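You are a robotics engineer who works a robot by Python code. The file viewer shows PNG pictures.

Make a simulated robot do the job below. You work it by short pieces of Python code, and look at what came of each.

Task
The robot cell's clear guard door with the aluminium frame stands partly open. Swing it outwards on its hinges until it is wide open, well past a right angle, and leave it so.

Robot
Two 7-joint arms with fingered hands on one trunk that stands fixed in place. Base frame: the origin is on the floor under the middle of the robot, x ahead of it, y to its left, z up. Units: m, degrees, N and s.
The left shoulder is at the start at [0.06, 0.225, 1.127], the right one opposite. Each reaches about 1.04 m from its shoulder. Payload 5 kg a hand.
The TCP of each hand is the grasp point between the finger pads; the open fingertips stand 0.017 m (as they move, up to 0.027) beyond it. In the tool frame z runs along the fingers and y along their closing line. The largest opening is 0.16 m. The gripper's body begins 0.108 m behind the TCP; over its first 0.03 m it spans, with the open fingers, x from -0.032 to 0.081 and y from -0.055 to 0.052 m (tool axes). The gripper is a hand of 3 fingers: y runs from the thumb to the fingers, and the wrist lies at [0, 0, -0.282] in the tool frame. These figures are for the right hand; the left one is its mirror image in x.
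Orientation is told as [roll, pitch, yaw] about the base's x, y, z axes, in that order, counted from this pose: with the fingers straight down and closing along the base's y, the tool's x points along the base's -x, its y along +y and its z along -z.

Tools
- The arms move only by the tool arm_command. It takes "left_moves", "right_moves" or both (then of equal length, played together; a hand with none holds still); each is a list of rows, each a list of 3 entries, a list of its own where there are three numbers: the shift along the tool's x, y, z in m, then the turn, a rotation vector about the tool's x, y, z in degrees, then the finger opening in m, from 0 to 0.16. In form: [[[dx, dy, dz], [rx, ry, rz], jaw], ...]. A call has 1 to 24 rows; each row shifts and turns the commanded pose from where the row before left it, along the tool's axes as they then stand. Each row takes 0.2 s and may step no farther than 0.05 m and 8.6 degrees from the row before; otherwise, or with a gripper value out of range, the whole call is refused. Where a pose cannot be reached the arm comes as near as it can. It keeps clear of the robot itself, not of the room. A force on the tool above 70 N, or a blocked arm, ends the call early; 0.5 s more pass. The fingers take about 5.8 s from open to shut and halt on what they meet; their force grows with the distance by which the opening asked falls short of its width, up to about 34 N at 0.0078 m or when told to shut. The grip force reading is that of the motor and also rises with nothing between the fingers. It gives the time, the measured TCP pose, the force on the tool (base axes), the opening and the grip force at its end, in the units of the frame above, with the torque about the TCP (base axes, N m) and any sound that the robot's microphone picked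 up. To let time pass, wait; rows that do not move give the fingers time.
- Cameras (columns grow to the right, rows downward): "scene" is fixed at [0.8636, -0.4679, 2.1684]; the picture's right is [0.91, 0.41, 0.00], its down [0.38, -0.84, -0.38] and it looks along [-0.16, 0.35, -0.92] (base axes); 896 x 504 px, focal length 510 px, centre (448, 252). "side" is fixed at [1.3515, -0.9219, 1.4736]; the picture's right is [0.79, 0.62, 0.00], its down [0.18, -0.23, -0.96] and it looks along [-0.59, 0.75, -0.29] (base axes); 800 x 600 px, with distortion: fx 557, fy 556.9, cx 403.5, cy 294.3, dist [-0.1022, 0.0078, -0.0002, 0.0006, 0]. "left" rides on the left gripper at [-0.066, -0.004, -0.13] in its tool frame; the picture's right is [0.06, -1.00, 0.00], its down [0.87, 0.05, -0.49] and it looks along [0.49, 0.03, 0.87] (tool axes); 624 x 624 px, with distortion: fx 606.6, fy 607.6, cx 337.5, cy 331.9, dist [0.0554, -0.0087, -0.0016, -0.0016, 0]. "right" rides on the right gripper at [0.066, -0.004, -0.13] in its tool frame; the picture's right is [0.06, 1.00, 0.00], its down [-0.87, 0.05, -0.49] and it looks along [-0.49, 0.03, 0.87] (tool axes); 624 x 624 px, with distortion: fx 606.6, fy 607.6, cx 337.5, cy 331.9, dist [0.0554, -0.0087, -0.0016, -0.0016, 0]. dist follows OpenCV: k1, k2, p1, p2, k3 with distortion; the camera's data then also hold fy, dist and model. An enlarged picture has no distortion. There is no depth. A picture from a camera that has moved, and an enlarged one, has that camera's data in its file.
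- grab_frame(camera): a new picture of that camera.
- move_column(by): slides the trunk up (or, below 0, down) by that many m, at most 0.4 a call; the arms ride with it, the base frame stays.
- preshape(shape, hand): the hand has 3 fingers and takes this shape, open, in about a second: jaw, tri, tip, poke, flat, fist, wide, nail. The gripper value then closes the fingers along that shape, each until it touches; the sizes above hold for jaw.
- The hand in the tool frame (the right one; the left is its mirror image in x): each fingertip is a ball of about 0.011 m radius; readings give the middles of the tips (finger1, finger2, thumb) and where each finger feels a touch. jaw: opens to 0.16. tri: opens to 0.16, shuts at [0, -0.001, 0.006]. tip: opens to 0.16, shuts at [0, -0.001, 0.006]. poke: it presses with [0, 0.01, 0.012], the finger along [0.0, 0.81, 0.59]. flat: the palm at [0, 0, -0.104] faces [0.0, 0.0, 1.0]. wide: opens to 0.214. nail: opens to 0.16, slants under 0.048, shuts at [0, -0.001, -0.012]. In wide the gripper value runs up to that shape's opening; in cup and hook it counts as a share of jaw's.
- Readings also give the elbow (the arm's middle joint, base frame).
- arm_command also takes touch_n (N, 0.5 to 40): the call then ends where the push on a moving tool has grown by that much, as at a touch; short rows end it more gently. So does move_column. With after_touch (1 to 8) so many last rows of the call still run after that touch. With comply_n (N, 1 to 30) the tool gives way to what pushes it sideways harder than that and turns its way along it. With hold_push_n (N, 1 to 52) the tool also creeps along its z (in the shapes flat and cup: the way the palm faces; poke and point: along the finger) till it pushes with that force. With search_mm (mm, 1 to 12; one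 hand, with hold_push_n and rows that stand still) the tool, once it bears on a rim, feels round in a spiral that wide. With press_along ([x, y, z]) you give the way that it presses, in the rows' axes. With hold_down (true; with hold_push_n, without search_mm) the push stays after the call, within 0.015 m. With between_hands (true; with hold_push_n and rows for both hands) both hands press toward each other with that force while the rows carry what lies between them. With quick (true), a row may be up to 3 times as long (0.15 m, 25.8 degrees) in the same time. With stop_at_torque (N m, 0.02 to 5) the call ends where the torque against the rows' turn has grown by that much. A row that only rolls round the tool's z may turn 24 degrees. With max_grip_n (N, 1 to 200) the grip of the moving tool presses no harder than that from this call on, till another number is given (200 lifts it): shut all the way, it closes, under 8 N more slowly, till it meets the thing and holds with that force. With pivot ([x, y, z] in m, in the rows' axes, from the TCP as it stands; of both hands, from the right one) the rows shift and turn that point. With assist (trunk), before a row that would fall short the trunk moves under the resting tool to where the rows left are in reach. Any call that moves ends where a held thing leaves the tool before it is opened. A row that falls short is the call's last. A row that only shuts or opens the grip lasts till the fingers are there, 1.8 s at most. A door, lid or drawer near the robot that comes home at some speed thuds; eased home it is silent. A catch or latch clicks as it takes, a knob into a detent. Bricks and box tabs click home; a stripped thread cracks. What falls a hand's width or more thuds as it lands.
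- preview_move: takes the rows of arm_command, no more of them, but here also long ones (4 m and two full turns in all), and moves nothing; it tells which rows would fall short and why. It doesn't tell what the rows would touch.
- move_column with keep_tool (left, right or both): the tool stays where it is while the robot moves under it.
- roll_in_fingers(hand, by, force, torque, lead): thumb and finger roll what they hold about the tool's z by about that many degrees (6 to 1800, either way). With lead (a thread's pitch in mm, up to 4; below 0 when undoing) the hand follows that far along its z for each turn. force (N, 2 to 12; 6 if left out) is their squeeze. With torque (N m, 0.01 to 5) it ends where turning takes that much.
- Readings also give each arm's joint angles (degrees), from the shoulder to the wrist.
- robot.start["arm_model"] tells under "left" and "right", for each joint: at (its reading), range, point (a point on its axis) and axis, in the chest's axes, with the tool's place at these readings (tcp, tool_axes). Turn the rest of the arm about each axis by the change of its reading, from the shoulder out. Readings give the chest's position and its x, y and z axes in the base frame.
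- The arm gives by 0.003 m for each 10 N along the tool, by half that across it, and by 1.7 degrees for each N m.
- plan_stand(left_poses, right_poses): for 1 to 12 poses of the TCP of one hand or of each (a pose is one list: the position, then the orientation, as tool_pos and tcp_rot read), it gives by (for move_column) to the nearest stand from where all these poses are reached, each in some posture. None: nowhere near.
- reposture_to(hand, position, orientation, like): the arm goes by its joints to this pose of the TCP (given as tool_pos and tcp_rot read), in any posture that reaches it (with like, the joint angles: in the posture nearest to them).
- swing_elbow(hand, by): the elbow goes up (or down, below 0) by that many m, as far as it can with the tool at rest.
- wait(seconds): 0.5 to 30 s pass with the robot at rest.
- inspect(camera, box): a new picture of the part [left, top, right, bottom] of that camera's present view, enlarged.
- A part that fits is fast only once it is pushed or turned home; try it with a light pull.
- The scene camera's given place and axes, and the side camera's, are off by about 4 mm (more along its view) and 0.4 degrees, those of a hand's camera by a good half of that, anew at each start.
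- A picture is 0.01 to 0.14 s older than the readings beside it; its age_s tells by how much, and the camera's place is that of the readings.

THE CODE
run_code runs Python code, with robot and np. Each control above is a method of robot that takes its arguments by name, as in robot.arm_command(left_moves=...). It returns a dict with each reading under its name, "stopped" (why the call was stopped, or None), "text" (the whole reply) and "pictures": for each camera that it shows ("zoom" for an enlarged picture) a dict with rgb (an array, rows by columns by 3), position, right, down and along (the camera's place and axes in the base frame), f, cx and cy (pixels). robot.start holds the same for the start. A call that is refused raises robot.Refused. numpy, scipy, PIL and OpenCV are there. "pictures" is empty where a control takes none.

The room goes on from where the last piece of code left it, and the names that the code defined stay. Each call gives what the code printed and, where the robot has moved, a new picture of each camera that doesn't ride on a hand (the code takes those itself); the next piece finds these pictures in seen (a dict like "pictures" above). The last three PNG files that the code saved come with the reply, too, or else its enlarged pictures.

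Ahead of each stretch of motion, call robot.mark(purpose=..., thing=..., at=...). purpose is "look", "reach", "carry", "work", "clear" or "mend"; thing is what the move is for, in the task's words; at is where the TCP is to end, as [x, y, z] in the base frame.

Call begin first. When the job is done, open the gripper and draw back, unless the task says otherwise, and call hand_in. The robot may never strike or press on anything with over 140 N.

Request:
begin()

```text
The code runs in /workdir/runs/start0.
time: 0.0
left_tool_pos: [0.5347, 0.1934, 1.2401]
left_tcp_rot: [0.0, 0.0, 0.0]
left_wrist_force: [0.2, 0.7, -0.1]
left_ft_torque: [-0.04, -0.02, -0.02]
left_finger_gap: 0.16
left_gripper_force: 0.0
left_shape: jaw
left_fingertips: [[-0.015, 0.0912, 0.0062], [0.0154, 0.0908, 0.006], [0.0002, -0.0911, 0.0053]]
left_joint angles: [-18.7, 15.7, 0.7, 83.1, -53.1, 106.9, 77.1]
left_elbow: [0.2005, 0.3076, 1.4994]
right_tool_pos: [0.5034, -0.2525, 1.2976]
right_tcp_rot: [0.0, 0.0, -0.1]
right_wrist_force: [-0.8, -0.4, 0.0]
right_ft_torque: [0.0, -0.01, -0.03]
right_finger_gap: 0.1598
right_gripper_force: 0.0
right_shape: jaw
right_fingertips: [[0.0153, 0.0896, 0.0068], [-0.0147, 0.09, 0.0073], [-0.0004, -0.0921, 0.0055]]
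right_joint angles: [-14.7, 10.1, 1.9, 78.8, -60.1, 119.2, -115.2]
right_elbow: [0.1631, -0.3322, 1.5005]
trunk travel left (down, up): [-0.515, 0.075]
chest position: [0.0004, 0.0009, 1.1261]
chest axes: [[1.0, 0.0, -0.0001], [0.0, 1.0, 0.0], [0.0001, 0.0, 1.0]]
at 0 s; pictures: scene, side
```

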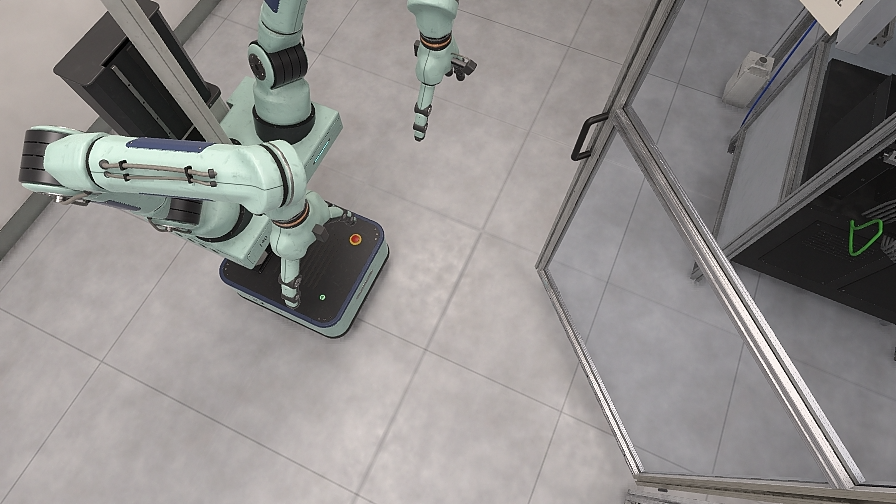

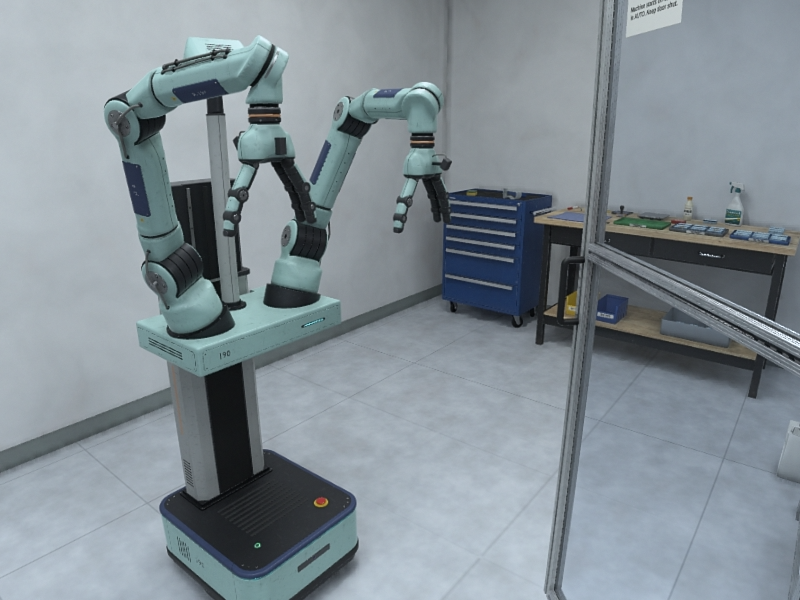

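```python
from PIL import Image
print(robot.start.keys())
print(robot.start['text'])
print(robot.start['arm_model'])
for k,v in robot.start['pictures'].items():
    print(k,{a:b for a,b in v.items() if a!='rgb'})
r=robot.inspect(camera='side',box=[600,0,720,90]); Image.fromarray(r['pictures']['zoom']['rgb']).save('a.png')
r=robot.inspect(camera='scene',box=[696,0,896,150]); Image.fromarray(r['pictures']['zoom']['rgb']).save('b.png')
r=robot.inspect(camera='scene',box=[676,130,896,380]); Image.fromarray(r['pictures']['zoom']['rgb']).save('c.png')
```

```text
dict_keys(['stopped', 'text', 'time', 'left_tool_pos', 'left_tcp_rot', 'left_wrist_force', 'left_ft_torque', 'left_finger_gap', 'left_gripper_force', 'left_shape', 'left_fingertips', 'left_joint angles', 'left_elbow', 'right_tool_pos', 'right_tcp_rot', 'right_wrist_force', 'right_ft_torque', 'right_finger_gap', 'right_gripper_force', 'right_shape', 'right_fingertips', 'right_joint angles', 'right_elbow', 'trunk travel left (down, up)', 'chest position', 'chest axes', 'pictures', 'arm_model'])
time: 0.0
left_tool_pos: [0.5347, 0.1934, 1.2401]
left_tcp_rot: [0.0, 0.0, 0.0]
left_wrist_force: [0.2, 0.7, -0.1]
left_ft_torque: [-0.04, -0.02, -0.02]
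left_finger_gap: 0.16
left_gripper_force: 0.0
left_shape: jaw
left_fingertips: [[-0.015, 0.0912, 0.0062], [0.0154, 0.0908, 0.006], [0.0002, -0.0911, 0.0053]]
left_joint angles: [-18.7, 15.7, 0.7, 83.1, -53.1, 106.9, 77.1]
left_elbow: [0.2005, 0.3076, 1.4994]
right_tool_pos: [0.5034, -0.2525, 1.2976]
right_tcp_rot: [0.0, 0.0, -0.1]
right_wrist_force: [-0.8, -0.4, 0.0]
right_ft_torque: [0.0, -0.01, -0.03]
right_finger_gap: 0.1598
right_gripper_force: 0.0
right_shape: jaw
right_fingertips: [[0.0153, 0.0896, 0.0068], [-0.0147, 0.09, 0.0073], [-0.0004, -0.0921, 0.0055]]
right_joint angles: [-14.7, 10.1, 1.9, 78.8, -60.1, 119.2, -115.2]
right_elbow: [0.1631, -0.3322, 1.5005]
trunk travel left (down, up): [-0.515, 0.075]
chest position: [0.0004, 0.0009, 1.1261]
chest axes: [[1.0, 0.0, -0.0001], [0.0, 1.0, 0.0], [0.0001, 0.0, 1.0]]
{'left': {'at': [-18.68, 15.73, 0.68, 83.08, -53.11, 106.94, 77.07], 'range': [[-129.0, 129.0], [-84.0, 118.0], [-147.0, 147.0], [2.0, 147.0], [-164.0, 164.0], [-164.0, 164.0], [-172.0, 172.0]], 'point': [[0.0599, 0.1663, -0.1603], [0.0599, 0.2248, 0.0001], [0.0909, 0.2548, 0.1126], [0.1984, 0.3094, 0.3696], [0.3095, 0.2801, 0.4028], [0.5335, 0.1936, 0.3952], [0.5335, 0.1936, 0.3252]], 'axis': [[-0.0001, 0.3429, 0.9394], [0.3202, 0.8899, -0.3248], [-0.2567, -0.2485, -0.934], [0.331, 0.8853, -0.3266], [-0.9324, 0.3601, 0.0314], [-0.1936, 0.844, 0.5003], [-0.0003, -0.0002, 1.0]], 'slides': [False, False, False, False, False, False, False], 'tcp': [0.5336, 0.1936, 0.1135], 'tool_axes': [[-1.0, 0.0003, -0.0003], [0.0003, 1.0, 0.0002], [0.0003, 0.0002, -1.0]]}, 'right': {'at': [-14.73, 10.13, 1.89, 78.78, -60.1, 119.21, -115.2], 'range': [[-129.0, 129.0], [-84.0, 118.0], [-147.0, 147.0], [2.0, 147.0], [-164.0, 164.0], [-164.0, 164.0], [-172.0, 172.0]], 'point':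 [[0.0599, -0.1663, -0.1603], [0.0599, -0.2248, 0.0001], [0.0804, -0.2604, 0.1134], [0.1649, -0.3309, 0.375], [0.2726, -0.3151, 0.4245], [0.5028, -0.2523, 0.4524], [0.5029, -0.2523, 0.3824]], 'axis': [[0.0001, 0.3429, -0.9394], [-0.2542, 0.9085, 0.3316], [0.17, -0.2956, 0.9401], [-0.2854, 0.8983, 0.334], [0.9583, 0.2614, 0.1159], [0.3687, 0.7836, -0.5001], [0.0001, 0.0001, -1.0]], 'slides': [False, False, False, False, False, False, False], 'tcp': [0.5029, -0.2522, 0.1706], 'tool_axes': [[-1.0, 0.0, -0.0001], [0.0, 1.0, 0.0001], [0.0001, 0.0001, -1.0]]}}
scene {'position': array([ 0.8636, -0.4679,  2.1684]), 'right': array([0.9115, 0.4113, 0.    ]), 'down': array([ 0.3799, -0.842 , -0.3829]), 'along': array([-0.1575,  0.349 , -0.9238]), 'f': 510.5, 'cx': 448.0, 'cy': 252.0, 'age_s': 0.046}
right {'position': array([ 0.4367, -0.255 ,  1.4279]), 'right': array([-0.0616,  0.9981,  0.0012]), 'down': array([0.8681, 0.053 , 0.4936]), 'along': array([ 0.4926,  0.0314, -0.8697]), 'f': 606.6, 'cx': 337.5, 'cy': 331.9, 'fy': 607.6, 'dist': array([ 0.0554, -0.0087, -0.0016, -0.0016,  0.    ]), 'model': 'radial', 'age_s': 0.027}
left {'position': array([0.599 , 0.1902, 1.3695]), 'right': array([-0.0633, -0.998 , -0.0014]), 'down': array([-0.869 ,  0.0544,  0.4918]), 'along': array([-0.4908,  0.0323, -0.8707]), 'f': 606.6, 'cx': 337.5, 'cy': 331.9, 'fy': 607.6, 'dist': array([ 0.0554, -0.0087, -0.0016, -0.0016,  0.    ]), 'model': 'radial', 'age_s': 0.034}
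side {'position': array([ 1.3515, -0.9219,  1.4736]), 'right': array([0.7868, 0.6172, 0.    ]), 'down': array([ 0.1814, -0.2313, -0.9558]), 'along': array([-0.5899,  0.7521, -0.2939]), 'f': 557.0, 'cx': 403.5, 'cy': 294.3, 'fy': 556.9, 'dist': array([-0.1022,  0.0078, -0.0002,  0.0006,  0.    ]), 'model': 'radial', 'age_s': 0.035}
at 0 s; pictures: a.png, b.png, c.png
```

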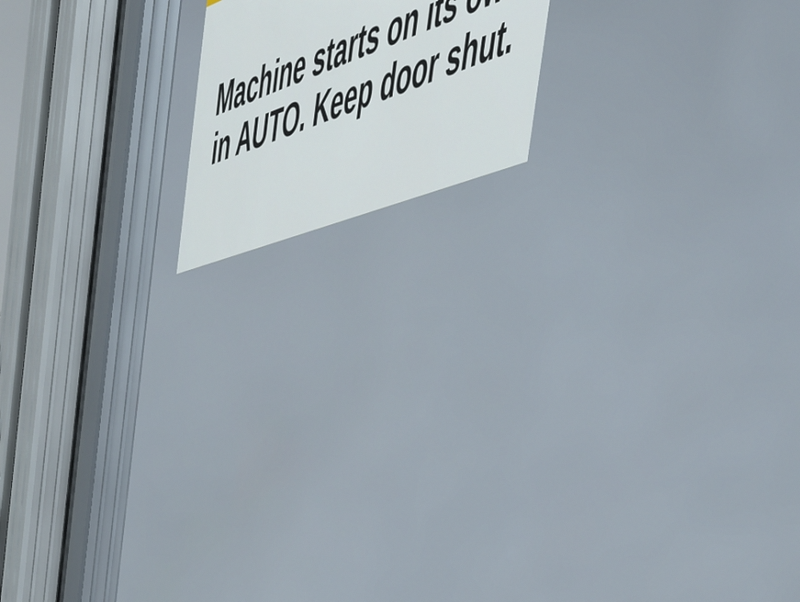

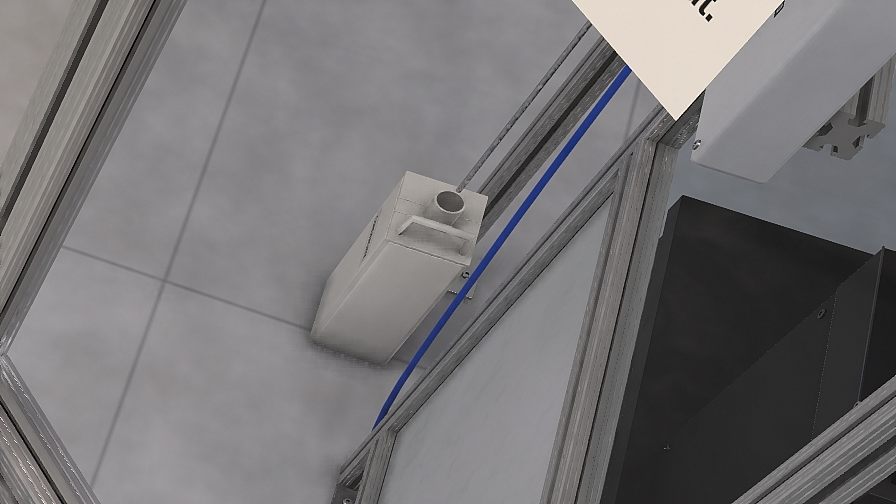

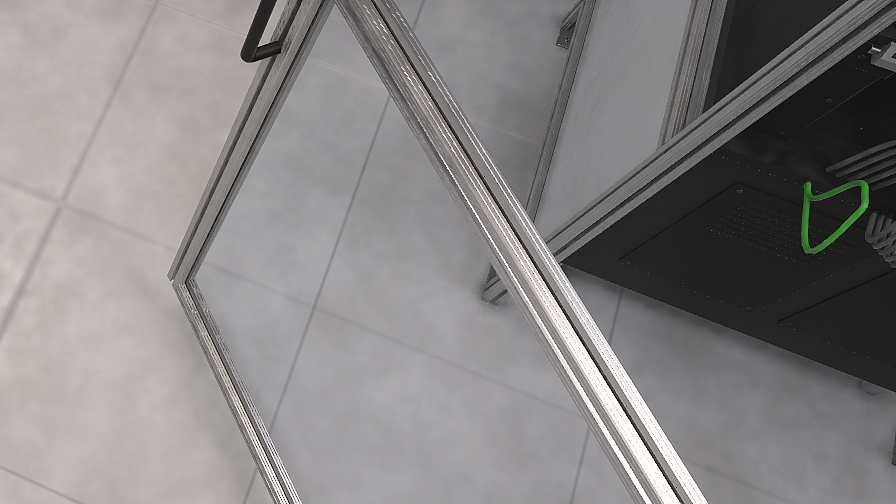

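```python
r=robot.inspect(camera='scene',box=[596,380,896,504]); Image.fromarray(r['pictures']['zoom']['rgb']).save('a.png')
print({a:b for a,b in r['pictures']['zoom'].items() if a!='rgb'})
L=robot.grab_frame(camera='left')['pictures']['left']; R=robot.grab_frame(camera='right')['pictures']['right']
Image.fromarray(np.hstack([L['rgb'],R['rgb']])).save('b.png')
S=robot.grab_frame(camera='scene')['pictures']['scene']
Image.fromarray(S['rgb']).resize((1792,1008),Image.LANCZOS).save('c.png')
```

```text
{'position': array([ 0.8636, -0.4679,  2.1684]), 'right': array([0.9115, 0.4113, 0.    ]), 'down': array([ 0.3799, -0.842 , -0.3829]), 'along': array([-0.1575,  0.349 , -0.9238]), 'f': 1524.7, 'cx': -442.0, 'cy': -248.6, 'age_s': 0.046}
at 0 s; pictures: a.png, b.png, c.png
```

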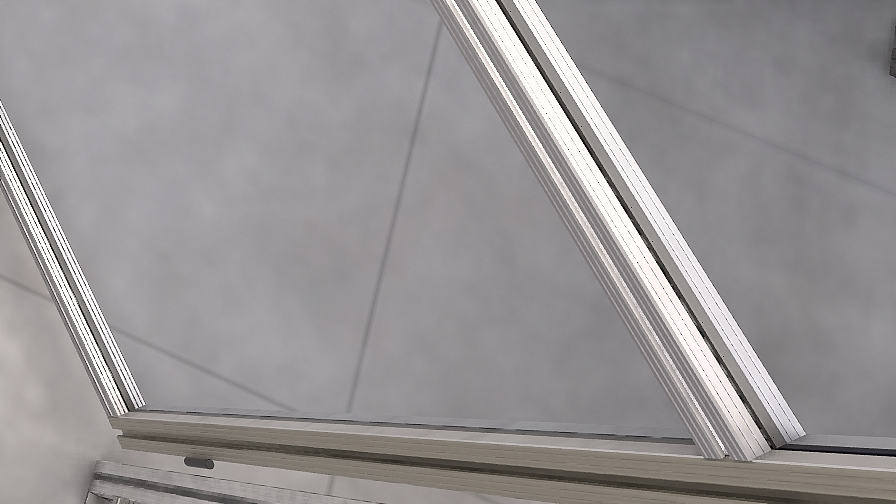

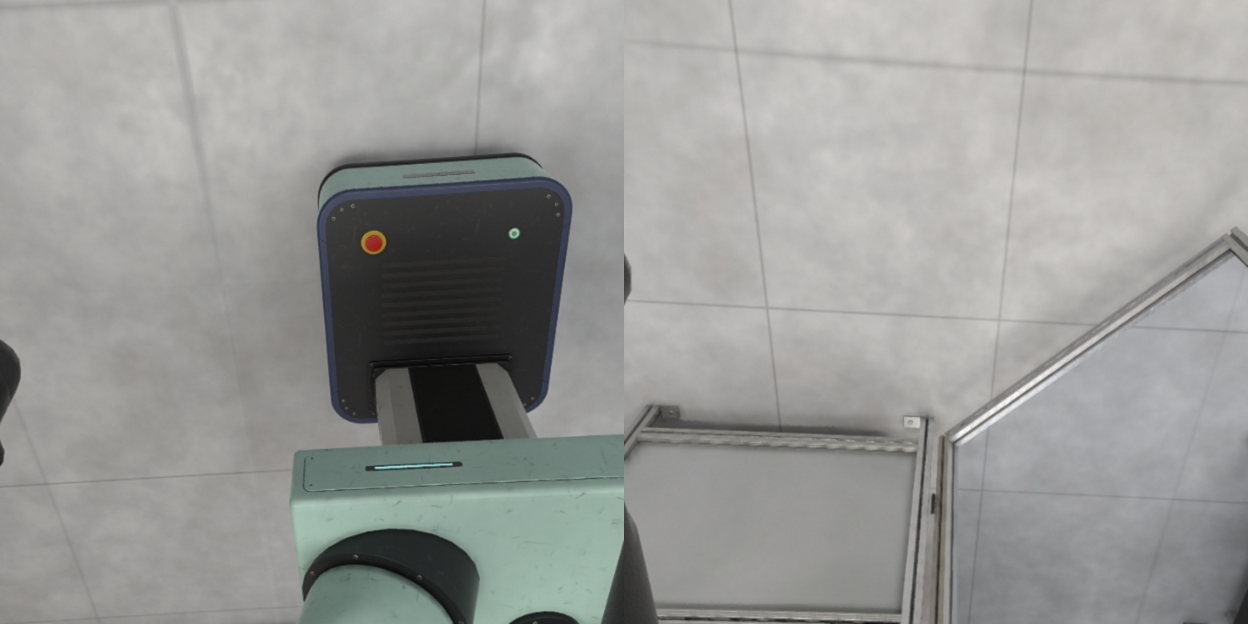

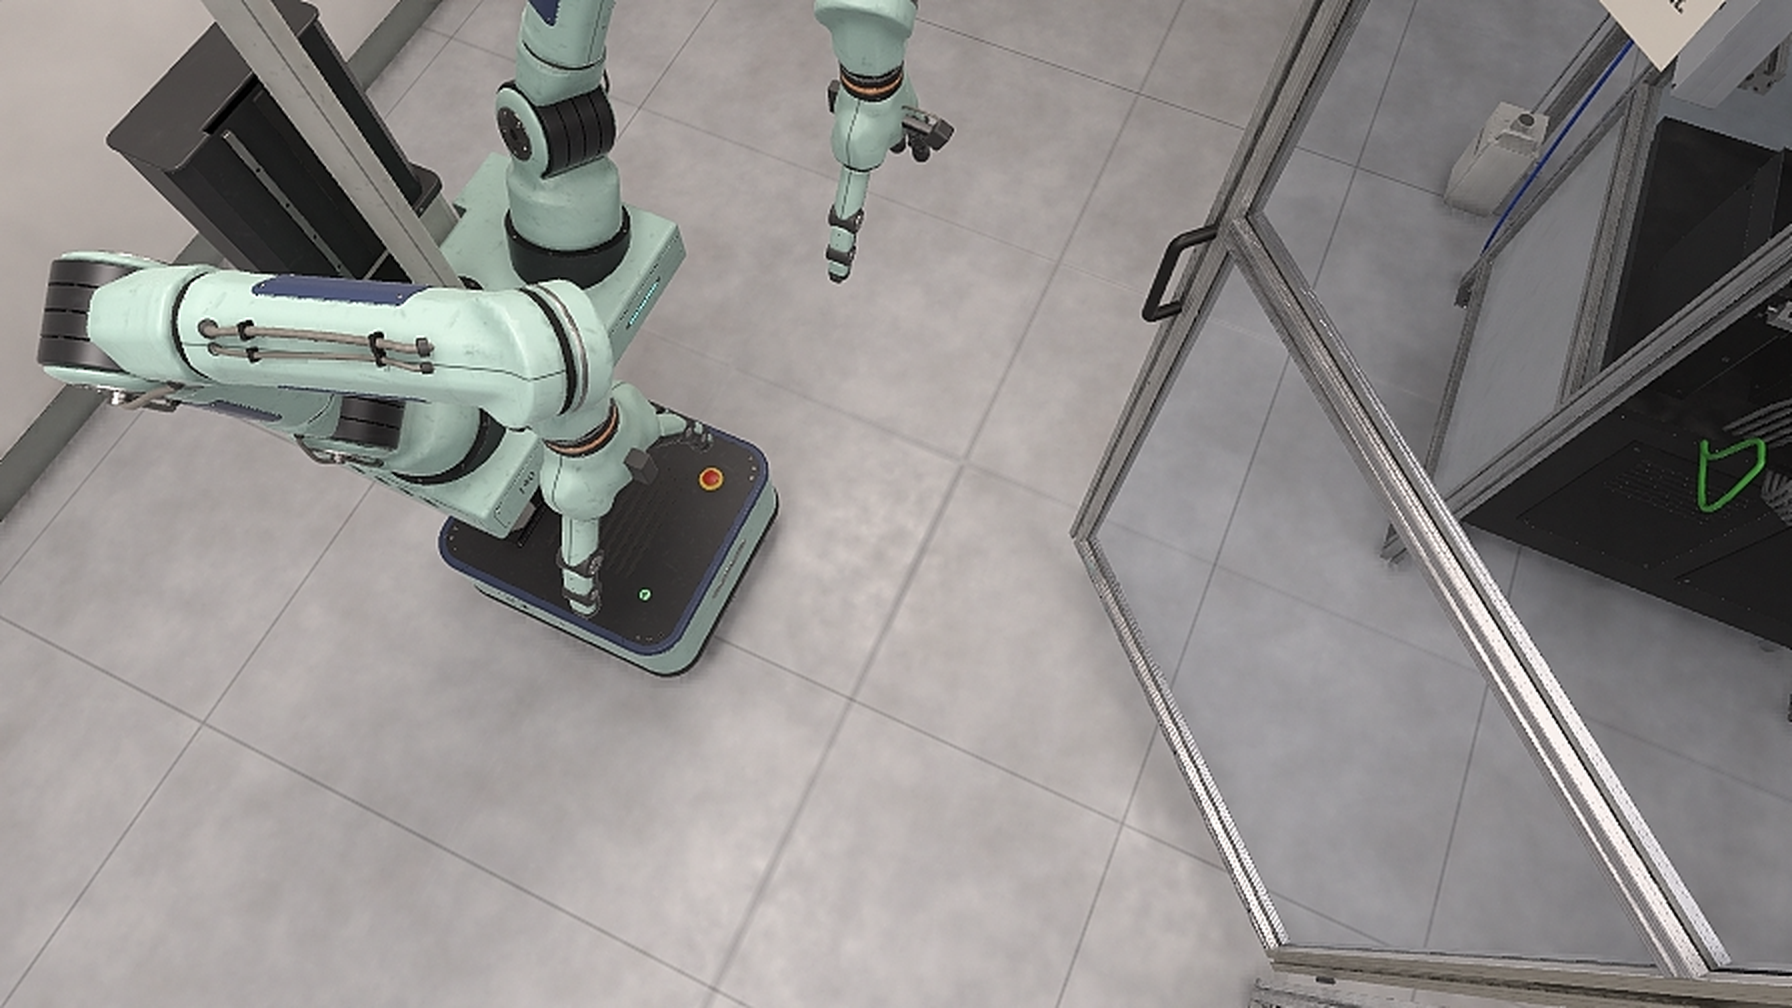

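```python
import cv2
from scipy.spatial.transform import Rotation as Rot
def ray(c,uv):
    u,v=uv
    if 'dist' in c and c['dist'] is not None:
        K=np.array([[c['f'],0,c['cx']],[0,c.get('fy',c['f']),c['cy']],[0,0,1.]])
        x,y=cv2.undistortPoints(np.array([[[u,v]]],float),K,np.array(c['dist']))[0,0]
    else:
        x=(u-c['cx'])/c['f']; y=(v-c['cy'])/c.get('fy',c['f'])
    d=np.array(c['along'])+x*np.array(c['right'])+y*np.array(c['down'])
    return np.array(c['position']),d/np.linalg.norm(d)
def proj(c,P):
    P=np.atleast_2d(P)-np.array(c['position'])
    Q=np.stack([P@c['right'],P@c['down'],P@c['along']],1)
    K=np.array([[c['f'],0,c['cx']],[0,c.get('fy',c['f']),c['cy']],[0,0,1.]])
    d=np.array(c['dist']) if c.get('dist') is not None else np.zeros(5)
    return cv2.projectPoints(Q,np.zeros(3),np.zeros(3),K,d)[0][:,0]
def tri(*rs):
    A=np.zeros((3,3));b=np.zeros(3)
    for o,d in rs:
        M=np.eye(3)-np.outer(d,d);A+=M;b+=M@o
    p=np.linalg.solve(A,b)
    return p,[float(np.linalg.norm(np.cross(p-o,d))) for o,d in rs]
def onz(r,z):
    o,d=r; return o+d*(z-o[2])/d[2]
def zoom(cam,box,name):
    z=robot.inspect(camera=cam,box=box)['pictures']['zoom']; Image.fromarray(z['rgb']).save(name); return z
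Z1=zoom('scene',[530,90,690,180],'a.png')
Z2=zoom('side',[520,230,670,342],'b.png')
Z3=zoom('right',[230,380,390,540],'c.png')
for z in (Z1,Z2,Z3): print(z['rgb'].shape,{a:b for a,b in z.items() if a!='rgb'})
```

```text
(504, 896, 3) {'position': array([ 0.8636, -0.4679,  2.1684]), 'right': array([0.9115, 0.4113, 0.    ]), 'down': array([ 0.3799, -0.842 , -0.3829]), 'along': array([-0.1575,  0.349 , -0.9238]), 'f': 2858.8, 'cx': -459.2, 'cy': 907.2, 'age_s': 0.046}
(602, 800, 3) {'position': array([ 1.3515, -0.9219,  1.4736]), 'right': array([0.7868, 0.6172, 0.    ]), 'down': array([ 0.1814, -0.2313, -0.9558]), 'along': array([-0.5899,  0.7521, -0.2939]), 'f': 2852.6, 'cx': -599.4, 'cy': 344.1, 'age_s': 0.035}
(624, 624, 3) {'position': array([ 0.4367, -0.255 ,  1.4279]), 'right': array([-0.0616,  0.9981,  0.0012]), 'down': array([0.8681, 0.053 , 0.4936]), 'along': array([ 0.4926,  0.0314, -0.8697]), 'f': 2370.7, 'cx': 418.9, 'cy': -185.9, 'age_s': 0.027}
at 0 s; pictures: a.png, b.png, c.png
```

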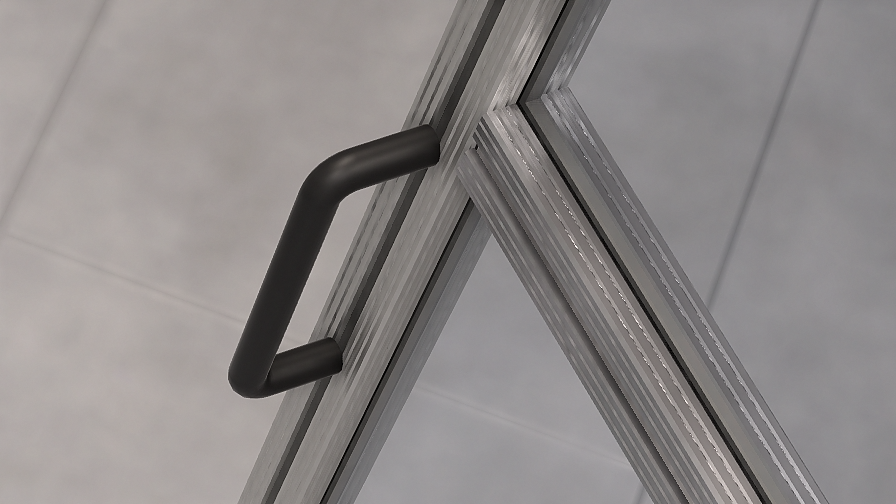

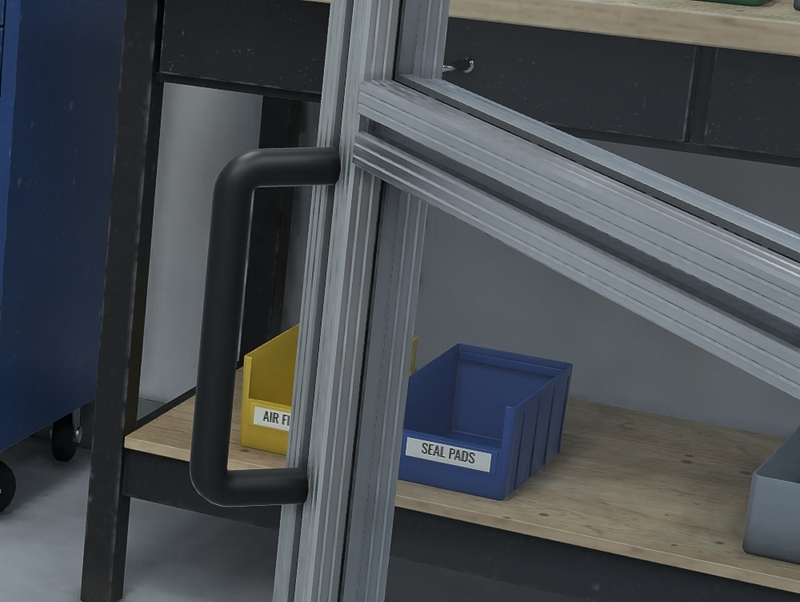

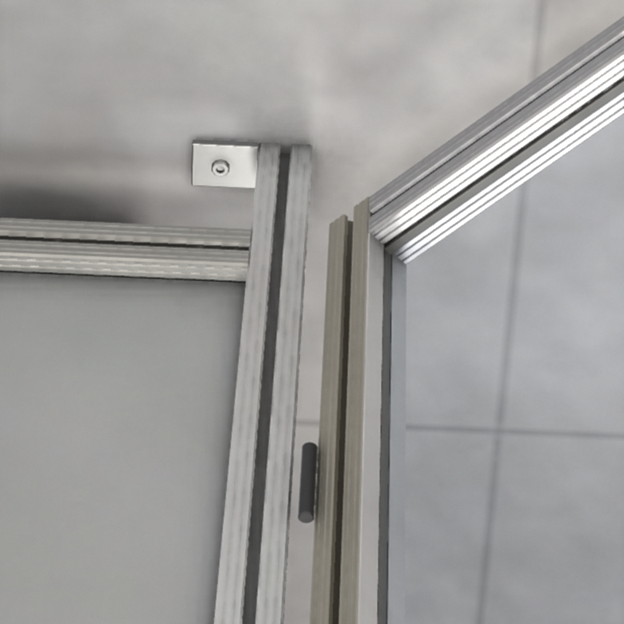

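```python
P0=robot.start['pictures']
ZH={'position': np.array([ 0.8636, -0.4679,  2.1684]), 'right': np.array([0.9115, 0.4113, 0.    ]), 'down': np.array([ 0.3799, -0.842 , -0.3829]), 'along': np.array([-0.1575,  0.349 , -0.9238]), 'f': 1524.7, 'cx': -442.0, 'cy': -248.6}
np.set_printoptions(precision=4,suppress=True)
print('top corner',tri(ray(Z1,(323,178)),ray(Z2,(236,168))))
print('bot corner',tri(ray(Z1,(246,384)),ray(Z2,(208,488))))
print('top root',tri(ray(Z1,(432,145)),ray(Z2,(334,166))))
print('bot root',tri(ray(Z1,(336,354)),ray(Z2,(303,484))))
print('hinge',tri(ray(ZH,(199,463)),ray(Z3,(308,482))))
print('hinge post foot',onz(ray(Z3,(285,146)),0), onz(ray(Z3,(311,146)),0), onz(ray(Z3,(259,144)),0))
print('fence other foot',onz(ray(R,(652-624,406)),0))
print('latch post foot',onz(ray(S,(693,279)),0))
print('door free bottom corner',tri(ray(S,(535.5,267)),ray(R,(1232-624,229))))
print('door hinge bottom corner',tri(ray(ZH,(110,418)),ray(Z3,(369,198))))
Z4=zoom('scene',[616,465,696,504],'a.png')
Z5=zoom('right',[520,190,624,294],'b.png')
Z6=zoom('side',[500,500,633,600],'c.png')
```

```text
top corner (array([0.8545, 0.3569, 1.158 ]), [0.003483849142926705, 0.003483849142926601])
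bot corner (array([0.8562, 0.3576, 0.9978]), [0.0052454498478137325, 0.005245449847813991])
top root (array([0.8904, 0.3911, 1.1583]), [0.005062829509782544, 0.005062829509782623])
bot root (array([0.8904, 0.3917, 0.9978]), [0.004986836648528224, 0.004986836648527927])
hinge (array([ 1.5282, -0.2554,  0.3503]), [0.00013387132834140865, 0.0001338713283413112])
hinge post foot [ 1.5382 -0.2863  0.    ] [ 1.537  -0.2668 -0.    ] [ 1.5375 -0.3059  0.    ]
fence other foot [ 1.5429 -1.071   0.    ]
latch post foot [1.5528 0.6848 0.    ]
door free bottom corner (array([0.8867, 0.4029, 0.09  ]), [0.006241984851646476, 0.006241984851646542])
door hinge bottom corner (array([ 1.5062, -0.2223,  0.0969]), [0.0007647178530432138, 0.0007647178530431176])
at 0 s; pictures: a.png, b.png, c.png
```

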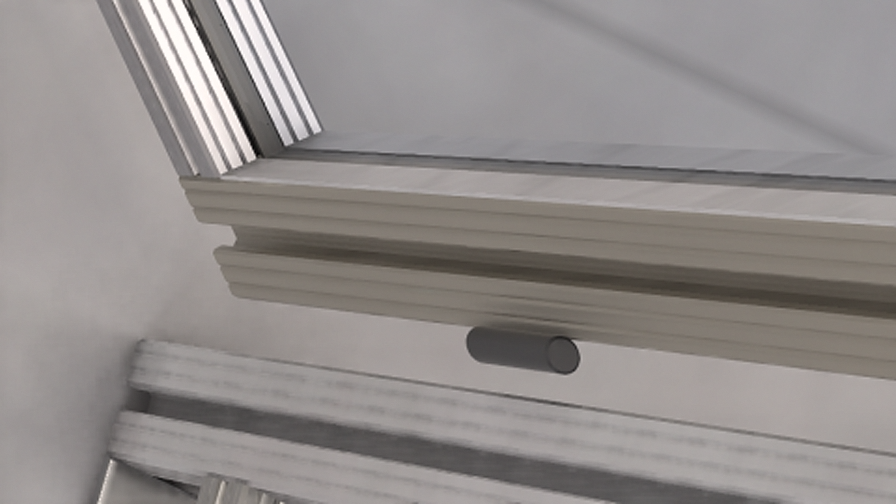

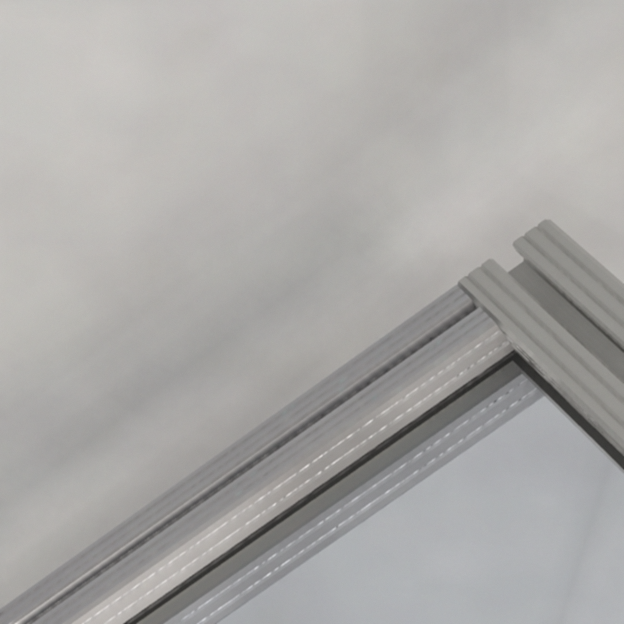

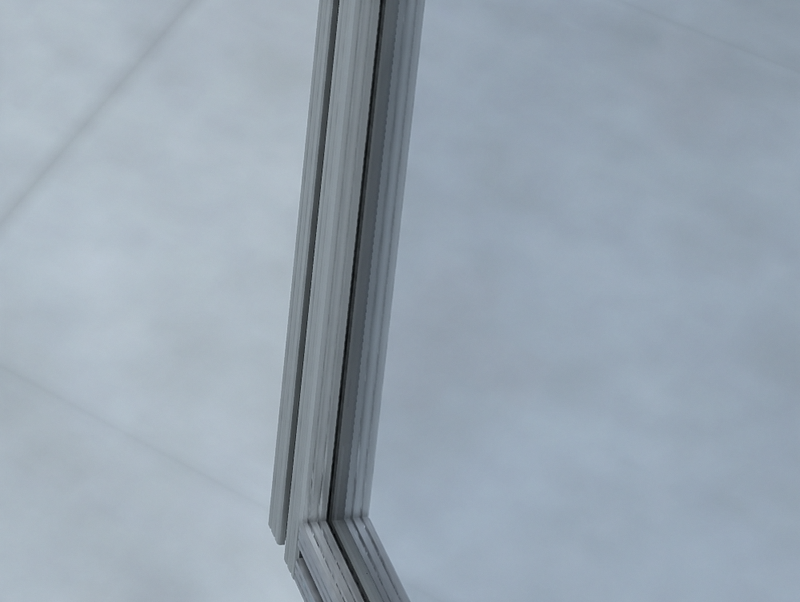

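```python
from scipy.spatial.transform import Slerp
R0=np.diag([-1.,1,-1])
def Rrpy(rpy): return Rot.from_euler('xyz',rpy,degrees=True).as_matrix()@R0
def rpyR(M): return Rot.from_matrix(M@R0.T).as_euler('xyz',degrees=True)
def Rh(psi,pitch=0): return Rrpy([0,-90+pitch,psi])   # fingers level (pitch>0: pointing down), yaw psi
def rows_from(p,M,poses):
    rows=[]
    for q,N,j in poses:
        rows.append([list(map(float,M.T@(np.array(q)-p))),list(map(float,Rot.from_matrix(M.T@N).as_rotvec(degrees=True))),float(j)])
        p,M=np.array(q),N
    return rows
H=np.array([1.528,-0.2554]); TH0=44.7; B0=np.array([0.8553,0.3572]); ZB=1.078
def rot2(v,a):
    a=np.radians(a); return np.array([np.cos(a)*v[0]-np.sin(a)*v[1],np.sin(a)*v[0]+np.cos(a)*v[1]])
def bar(th): return np.r_[H+rot2(B0-H,th-TH0),ZB]
st=robot.start
p0=np.array(st['right_tool_pos']);M0=Rrpy(st['right_tcp_rot'])
print(Rh(20))
for psi in (18,25,35,45):
    M=Rh(psi); g=bar(TH0)
    poses=[(np.array([0.62,0.0,1.08]),Rh(psi,20),0.1),(g-0.12*M[:,2],M,0.07),(g+0.012*M[:,2],M,0.06)]
    for th in (55,65,75,85,90,95,100,105):
        N=Rh(psi+th-TH0); poses.append((bar(th)+0.012*N[:,2],N,0.02))
    r=robot.preview_move(right_moves=rows_from(p0,M0,poses)); print(psi,r['text'])
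print(r.keys())
```

```text
[[-0.     -0.342   0.9397]
 [-0.      0.9397  0.342 ]
 [-1.     -0.     -0.    ]]
18 right hand would fall short: row 11 (row 11: joint 6 at its end (1 is at the shoulder); short by 0.031 m and 2.0 degrees; no clear posture reaches the last pose from here; it does with the tool turned by [0.0, 0.0, -30.0] degrees about the base axes; with assist the robot looks for a place from which the rows are in reach)
right fingertips at the last pose, as now bent (base frame): [[0.578, -0.499, 1.063], [0.578, -0.499, 1.093], [0.756, -0.537, 1.078]]
25 right hand would fall short: row 11 (row 11: joint 6 at its end (1 is at the shoulder); short by 0.059 m and 3.0 degrees; no clear posture reaches the last pose from here; it does with the tool turned by [0.0, 0.0, -30.0] degrees about the base axes; with assist the robot looks for a place from which the rows are in reach)
right fingertips at the last pose, as now bent (base frame): [[0.575, -0.51, 1.063], [0.575, -0.51, 1.093], [0.756, -0.526, 1.078]]
35 right hand would fall short: row 10, 11 (row 10: joint 6 at its end (1 is at the shoulder); short by 0.017 m and 1.0 degrees; no clear posture reaches the last pose from here; with assist the robot looks for a place from which the rows are in reach)
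right fingertips at the last pose, as now bent (base frame): [[0.571, -0.526, 1.063], [0.571, -0.526, 1.093], [0.753, -0.51, 1.078]]
45 right hand would fall short: row 10, 11 (row 10: joint 6 at its end (1 is at the shoulder); short by 0.049 m and 4.0 degrees; no clear posture reaches the last pose from here; with assist the robot looks for a place from which the rows are in reach)
right fingertips at the last pose, as now bent (base frame): [[0.571, -0.541, 1.063], [0.571, -0.541, 1.093], [0.747, -0.495, 1.078]]
dict_keys(['stopped', 'text', 'right hand would fall short', 'right fingertips at the last pose, as now bent (base frame)', 'pictures'])
at 0 s; pictures: scene, side
```

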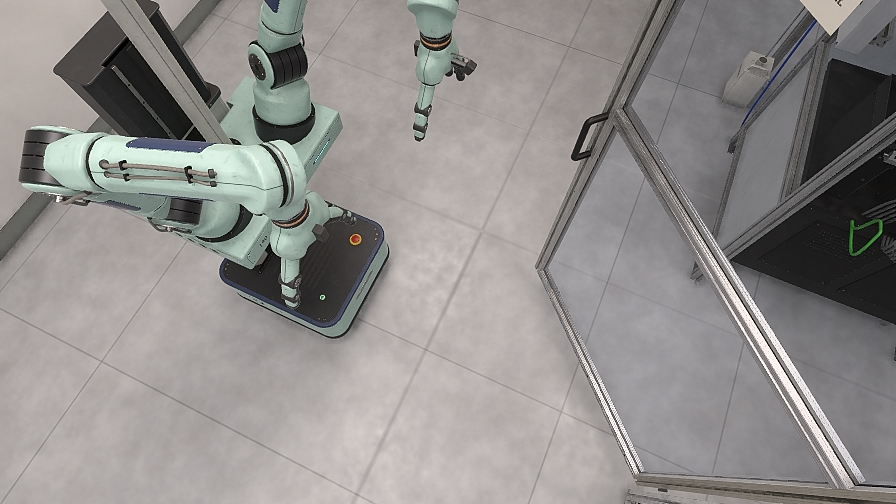

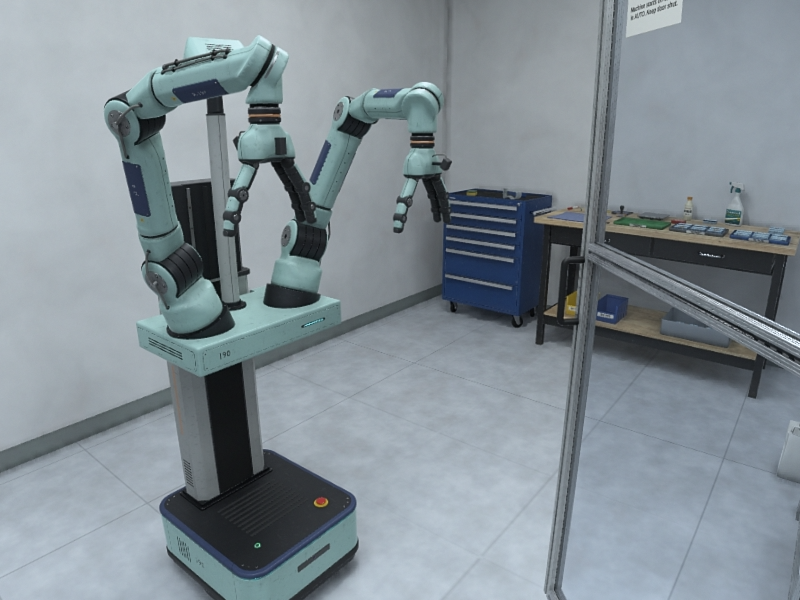

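```python
AM=st['arm_model']; CH=np.array(st['chest position'])
def fk(side,q,ch=None):
    m=AM[side]; Rr=np.eye(3); t=np.zeros(3); pts=[];axs=[]
    ch=CH if ch is None else ch
    for i in range(7):
        a=np.array(m['axis'][i]); a/=np.linalg.norm(a); p=np.array(m['point'][i])
        pts.append(Rr@p+t+ch); axs.append(Rr@a)
        Ri=Rot.from_rotvec(a*np.radians(q[i]-m['at'][i])).as_matrix()
        t=t+Rr@(p-Ri@p); Rr=Rr@Ri
    return Rr@np.array(m['tcp'])+t+ch, Rr@np.array(m['tool_axes']).T, np.array(pts), np.array(axs)
def ik(side,q,p,M):
    q=np.array(q,float); rg=np.array(AM[side]['range'])
    for it in range(100):
        a,N,pts,axs=fk(side,q)
        e=np.r_[p-a,0.3*Rot.from_matrix(M@N.T).as_rotvec()]
        if np.linalg.norm(e)<2e-4: break
        J=np.vstack([np.cross(axs,a-pts).T,0.3*axs.T])
        dq=J.T@np.linalg.solve(J@J.T+1e-4*np.eye(6),e)
        dq*=min(1,0.05/np.abs(dq).max())
        q=np.clip(q+np.degrees(dq),rg[:,0],rg[:,1])
    return q,np.linalg.norm(e)
def segd(p,a,b):
    t=np.clip((p-a)@(b-a)/((b-a)@(b-a)),0,1); return np.linalg.norm(p-a-t*(b-a))
def bez(P,t):
    P=[np.array(x,float) for x in P]
    while len(P)>1: P=[(1-t)*a+t*b for a,b in zip(P[:-1],P[1:])]
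    return P[0]
def ease(n,a=0.2,b=0.2):
    t=(np.arange(n)+0.5)/n; v=np.minimum(1,np.minimum(t/a if a else 1,(1-t)/b if b else 1))*np.ones(n); return np.cumsum(v)/v.sum()
PSI=25; Mg=Rh(PSI); pre=bar(TH0)-0.11*Mg[:,2]
sl=Slerp([0,1],Rot.from_matrix([M0,Mg]))
ts=ease(24)
poses=[(bez([p0,[0.58,-0.16,1.10],[0.66,0.10,1.07],pre],t),sl(t).as_matrix(),0.16-0.09*t) for t in ts]
allp=poses+[(bar(th)+0.012*Rh(PSI+th-TH0)[:,2],Rh(PSI+th-TH0),0) for th in np.arange(TH0,96,5)]
q=AM['right']['at']
Lp=np.array(st['left_tool_pos']); tips=[Lp+[0,-0.092,-0.005],Lp+[0.015,0.091,-0.005],Lp+[-0.015,0.091,-0.005]]
for p,M,j in allp:
    q,e=ik('right',q,p,M); a,N,pts,axs=fk('right',q)
    print(p.round(3),q.round(0),round(e,4),'elb',pts[3].round(2),'wr',pts[5].round(2),'clr',round(min(min(segd(t,pts[3],pts[5]),segd(t,pts[5],a)) for t in tips),3))
print(robot.preview_move(right_moves=rows_from(p0,M0,poses))['text'])
```

```text
[ 0.505 -0.251  1.294] [ -15.   10.    2.   79.  -59.  118. -114.] 0.0001 elb [ 0.16 -0.33  1.5 ] wr [ 0.5  -0.25  1.58] clr 0.359
[ 0.508 -0.246  1.285] [ -14.    9.    2.   82.  -57.  113. -111.] 0.0001 elb [ 0.16 -0.33  1.5 ] wr [ 0.5  -0.25  1.57] clr 0.352
[ 0.515 -0.238  1.27 ] [ -14.    8.    3.   86.  -53.  106. -107.] 0.0001 elb [ 0.15 -0.33  1.5 ] wr [ 0.49 -0.24  1.55] clr 0.342
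[ 0.523 -0.225  1.25 ] [ -14.    7.    3.   91.  -49.   96. -102.] 0.0 elb [ 0.15 -0.34  1.5 ] wr [ 0.49 -0.23  1.53] clr 0.327
[ 0.535 -0.206  1.226] [-14.   6.   4.  97. -46.  85. -95.] 0.0 elb [ 0.14 -0.34  1.5 ] wr [ 0.48 -0.22  1.5 ] clr 0.308
[ 0.547 -0.184  1.203] [-14.   6.   5. 102. -43.  73. -89.] 0.0 elb [ 0.14 -0.34  1.51] wr [ 0.47 -0.2   1.47] clr 0.287
[ 0.559 -0.16   1.183] [-15.   7.   5. 107. -43.  62. -82.] 0.0 elb [ 0.14 -0.34  1.51] wr [ 0.46 -0.19  1.44] clr 0.266
[ 0.572 -0.134  1.164] [-16.   8.   6. 112. -44.  52. -73.] 0.0 elb [ 0.15 -0.33  1.51] wr [ 0.45 -0.17  1.42] clr 0.243
[ 0.584 -0.107  1.148] [-18.   9.   6. 115. -48.  42. -63.] 0.0 elb [ 0.16 -0.32  1.5 ] wr [ 0.44 -0.15  1.39] clr 0.22
[ 0.597 -0.077  1.134] [-21.  12.   4. 118. -56.  34. -50.] 0.0002 elb [ 0.17 -0.31  1.5 ] wr [ 0.44 -0.12  1.36] clr 0.196
[ 0.609 -0.047  1.121] [-27.  15.   0. 120. -70.  27. -32.] 0.0 elb [ 0.19 -0.29  1.5 ] wr [ 0.43 -0.1   1.34] clr 0.172
[ 0.622 -0.015  1.111] [-33.  19.  -5. 121. -90.  22.  -8.] 0.0001 elb [ 0.2  -0.27  1.5 ] wr [ 0.43 -0.08  1.31] clr 0.148
[0.635 0.017 1.102] [ -34.   23.   -4.  122. -115.   24.   16.] 0.0002 elb [ 0.22 -0.25  1.49] wr [ 0.43 -0.05  1.28] clr 0.125
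[0.649 0.051 1.094] [ -32.   28.    0.  121. -132.   31.   30.] 0.0 elb [ 0.25 -0.23  1.48] wr [ 0.43 -0.02  1.26] clr 0.105
[0.662 0.085 1.088] [ -31.   33.    3.  119. -144.   38.   36.] 0.0 elb [ 0.27 -0.21  1.47] wr [0.43 0.   1.23] clr 0.089
[0.676 0.119 1.084] [ -31.   38.    5.  117. -153.   45.   40.] 0.0 elb [ 0.3  -0.18  1.45] wr [0.44 0.03 1.21] clr 0.082
[0.689 0.154 1.081] [ -33.   43.    5.  113. -159.   51.   42.] 0.0001 elb [ 0.31 -0.16  1.43] wr [0.44 0.06 1.18] clr 0.085
[0.703 0.188 1.078] [ -34.   49.    4.  109. -164.   56.   43.] 0.0061 elb [ 0.33 -0.13  1.41] wr [0.45 0.09 1.16] clr 0.098
[0.718 0.223 1.077] [ -45.   54.   -8.  104. -164.   57.   54.] 0.0319 elb [ 0.31 -0.07  1.4 ] wr [0.46 0.12 1.14] clr 0.113
[0.731 0.255 1.077] [ -56.   62.  -23.   98. -164.   55.   69.] 0.041 elb [0.28 0.   1.38] wr [0.47 0.14 1.11] clr 0.122
[0.742 0.28  1.077] [ -66.   71.  -37.   93. -164.   51.   83.] 0.0351 elb [0.24 0.07 1.34] wr [0.48 0.16 1.1 ] clr 0.139
[0.749 0.297 1.078] [ -71.   79.  -47.   89. -164.   48.   95.] 0.0235 elb [0.22 0.1  1.3 ] wr [0.49 0.18 1.09] clr 0.156
[0.754 0.307 1.078] [ -73.   84.  -53.   87. -164.   46.  101.] 0.0136 elb [0.21 0.12 1.27] wr [0.5  0.19 1.08] clr 0.167
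[0.756 0.311 1.078] [ -74.   86.  -55.   86. -164.   46.  103.] 0.0097 elb [0.2  0.13 1.26] wr [0.5  0.19 1.08] clr 0.169
[0.866 0.362 1.078] [ -57.   95.  -58.   47. -146.   24.   93.] 0.0 elb [0.31 0.09 1.18] wr [0.61 0.24 1.08] clr 0.146
[0.815 0.302 1.078] [ -68.   94.  -68.   78. -164.   45.  127.] 0.0936 elb [0.24 0.13 1.21] wr [0.57 0.16 1.07] clr 0.145
[0.769 0.238 1.078] [ -74.  118. -101.  101. -164.   67.  171.] 0.2335 elb [0.19 0.15 1.07] wr [0.53 0.05 1.11] clr 0.108
[0.729 0.17  1.078] [ -70.  118. -105.  121. -164.   95.  170.] 0.3663 elb [0.22 0.14 1.07] wr [ 0.48 -0.09  1.13] clr 0.121
[0.695 0.099 1.078] [ -61.  118. -106.  132. -164.  118.  164.] 0.4168 elb [0.27 0.11 1.06] wr [ 0.44 -0.19  1.13] clr 0.194
[0.667 0.025 1.078] [ -43.  118. -115.  140. -164.  138.  162.] 0.4566 elb [0.35 0.04 1.04] wr [ 0.39 -0.29  1.14] clr 0.274
[ 0.646 -0.051  1.078] [ -17.  118. -138.  142. -164.  148.  167.] 0.4446 elb [ 0.42 -0.09  1.  ] wr [ 0.34 -0.37  1.2 ] clr 0.31
[ 0.632 -0.129  1.078] [   3.  118. -147.  131. -164.  154.  169.] 0.3408 elb [ 0.43 -0.21  0.96] wr [ 0.36 -0.46  1.2 ] clr 0.352
[ 0.624 -0.208  1.078] [  17.  118. -147.  117. -164.  163.  161.] 0.2783 elb [ 0.41 -0.29  0.93] wr [ 0.38 -0.56  1.16] clr 0.438
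[ 0.623 -0.287  1.078] [  30.  118. -147.  102. -164.  164.  152.] 0.2663 elb [ 0.37 -0.36  0.91] wr [ 0.37 -0.66  1.09] clr 0.558
[ 0.629 -0.365  1.078] [  43.  118. -147.   86. -164.  164.  141.] 0.3097 elb [ 0.32 -0.42  0.88] wr [ 0.33 -0.75  1.01] clr 0.664
right hand would fall short: row 18, 19, 20, 21, 22, 23 (row 18: joint 5 at its end (1 is at the shoulder); short by 0.003 m and 1.0 degrees; another posture of the arm reaches the last pose; with assist the robot looks for a place from which the rows are in reach)
right fingertips at the last pose, as now bent (base frame): [[0.723, 0.396, 1.063], [0.723, 0.396, 1.093], [0.798, 0.23, 1.078]]
at 0 s; pictures: scene, side
```

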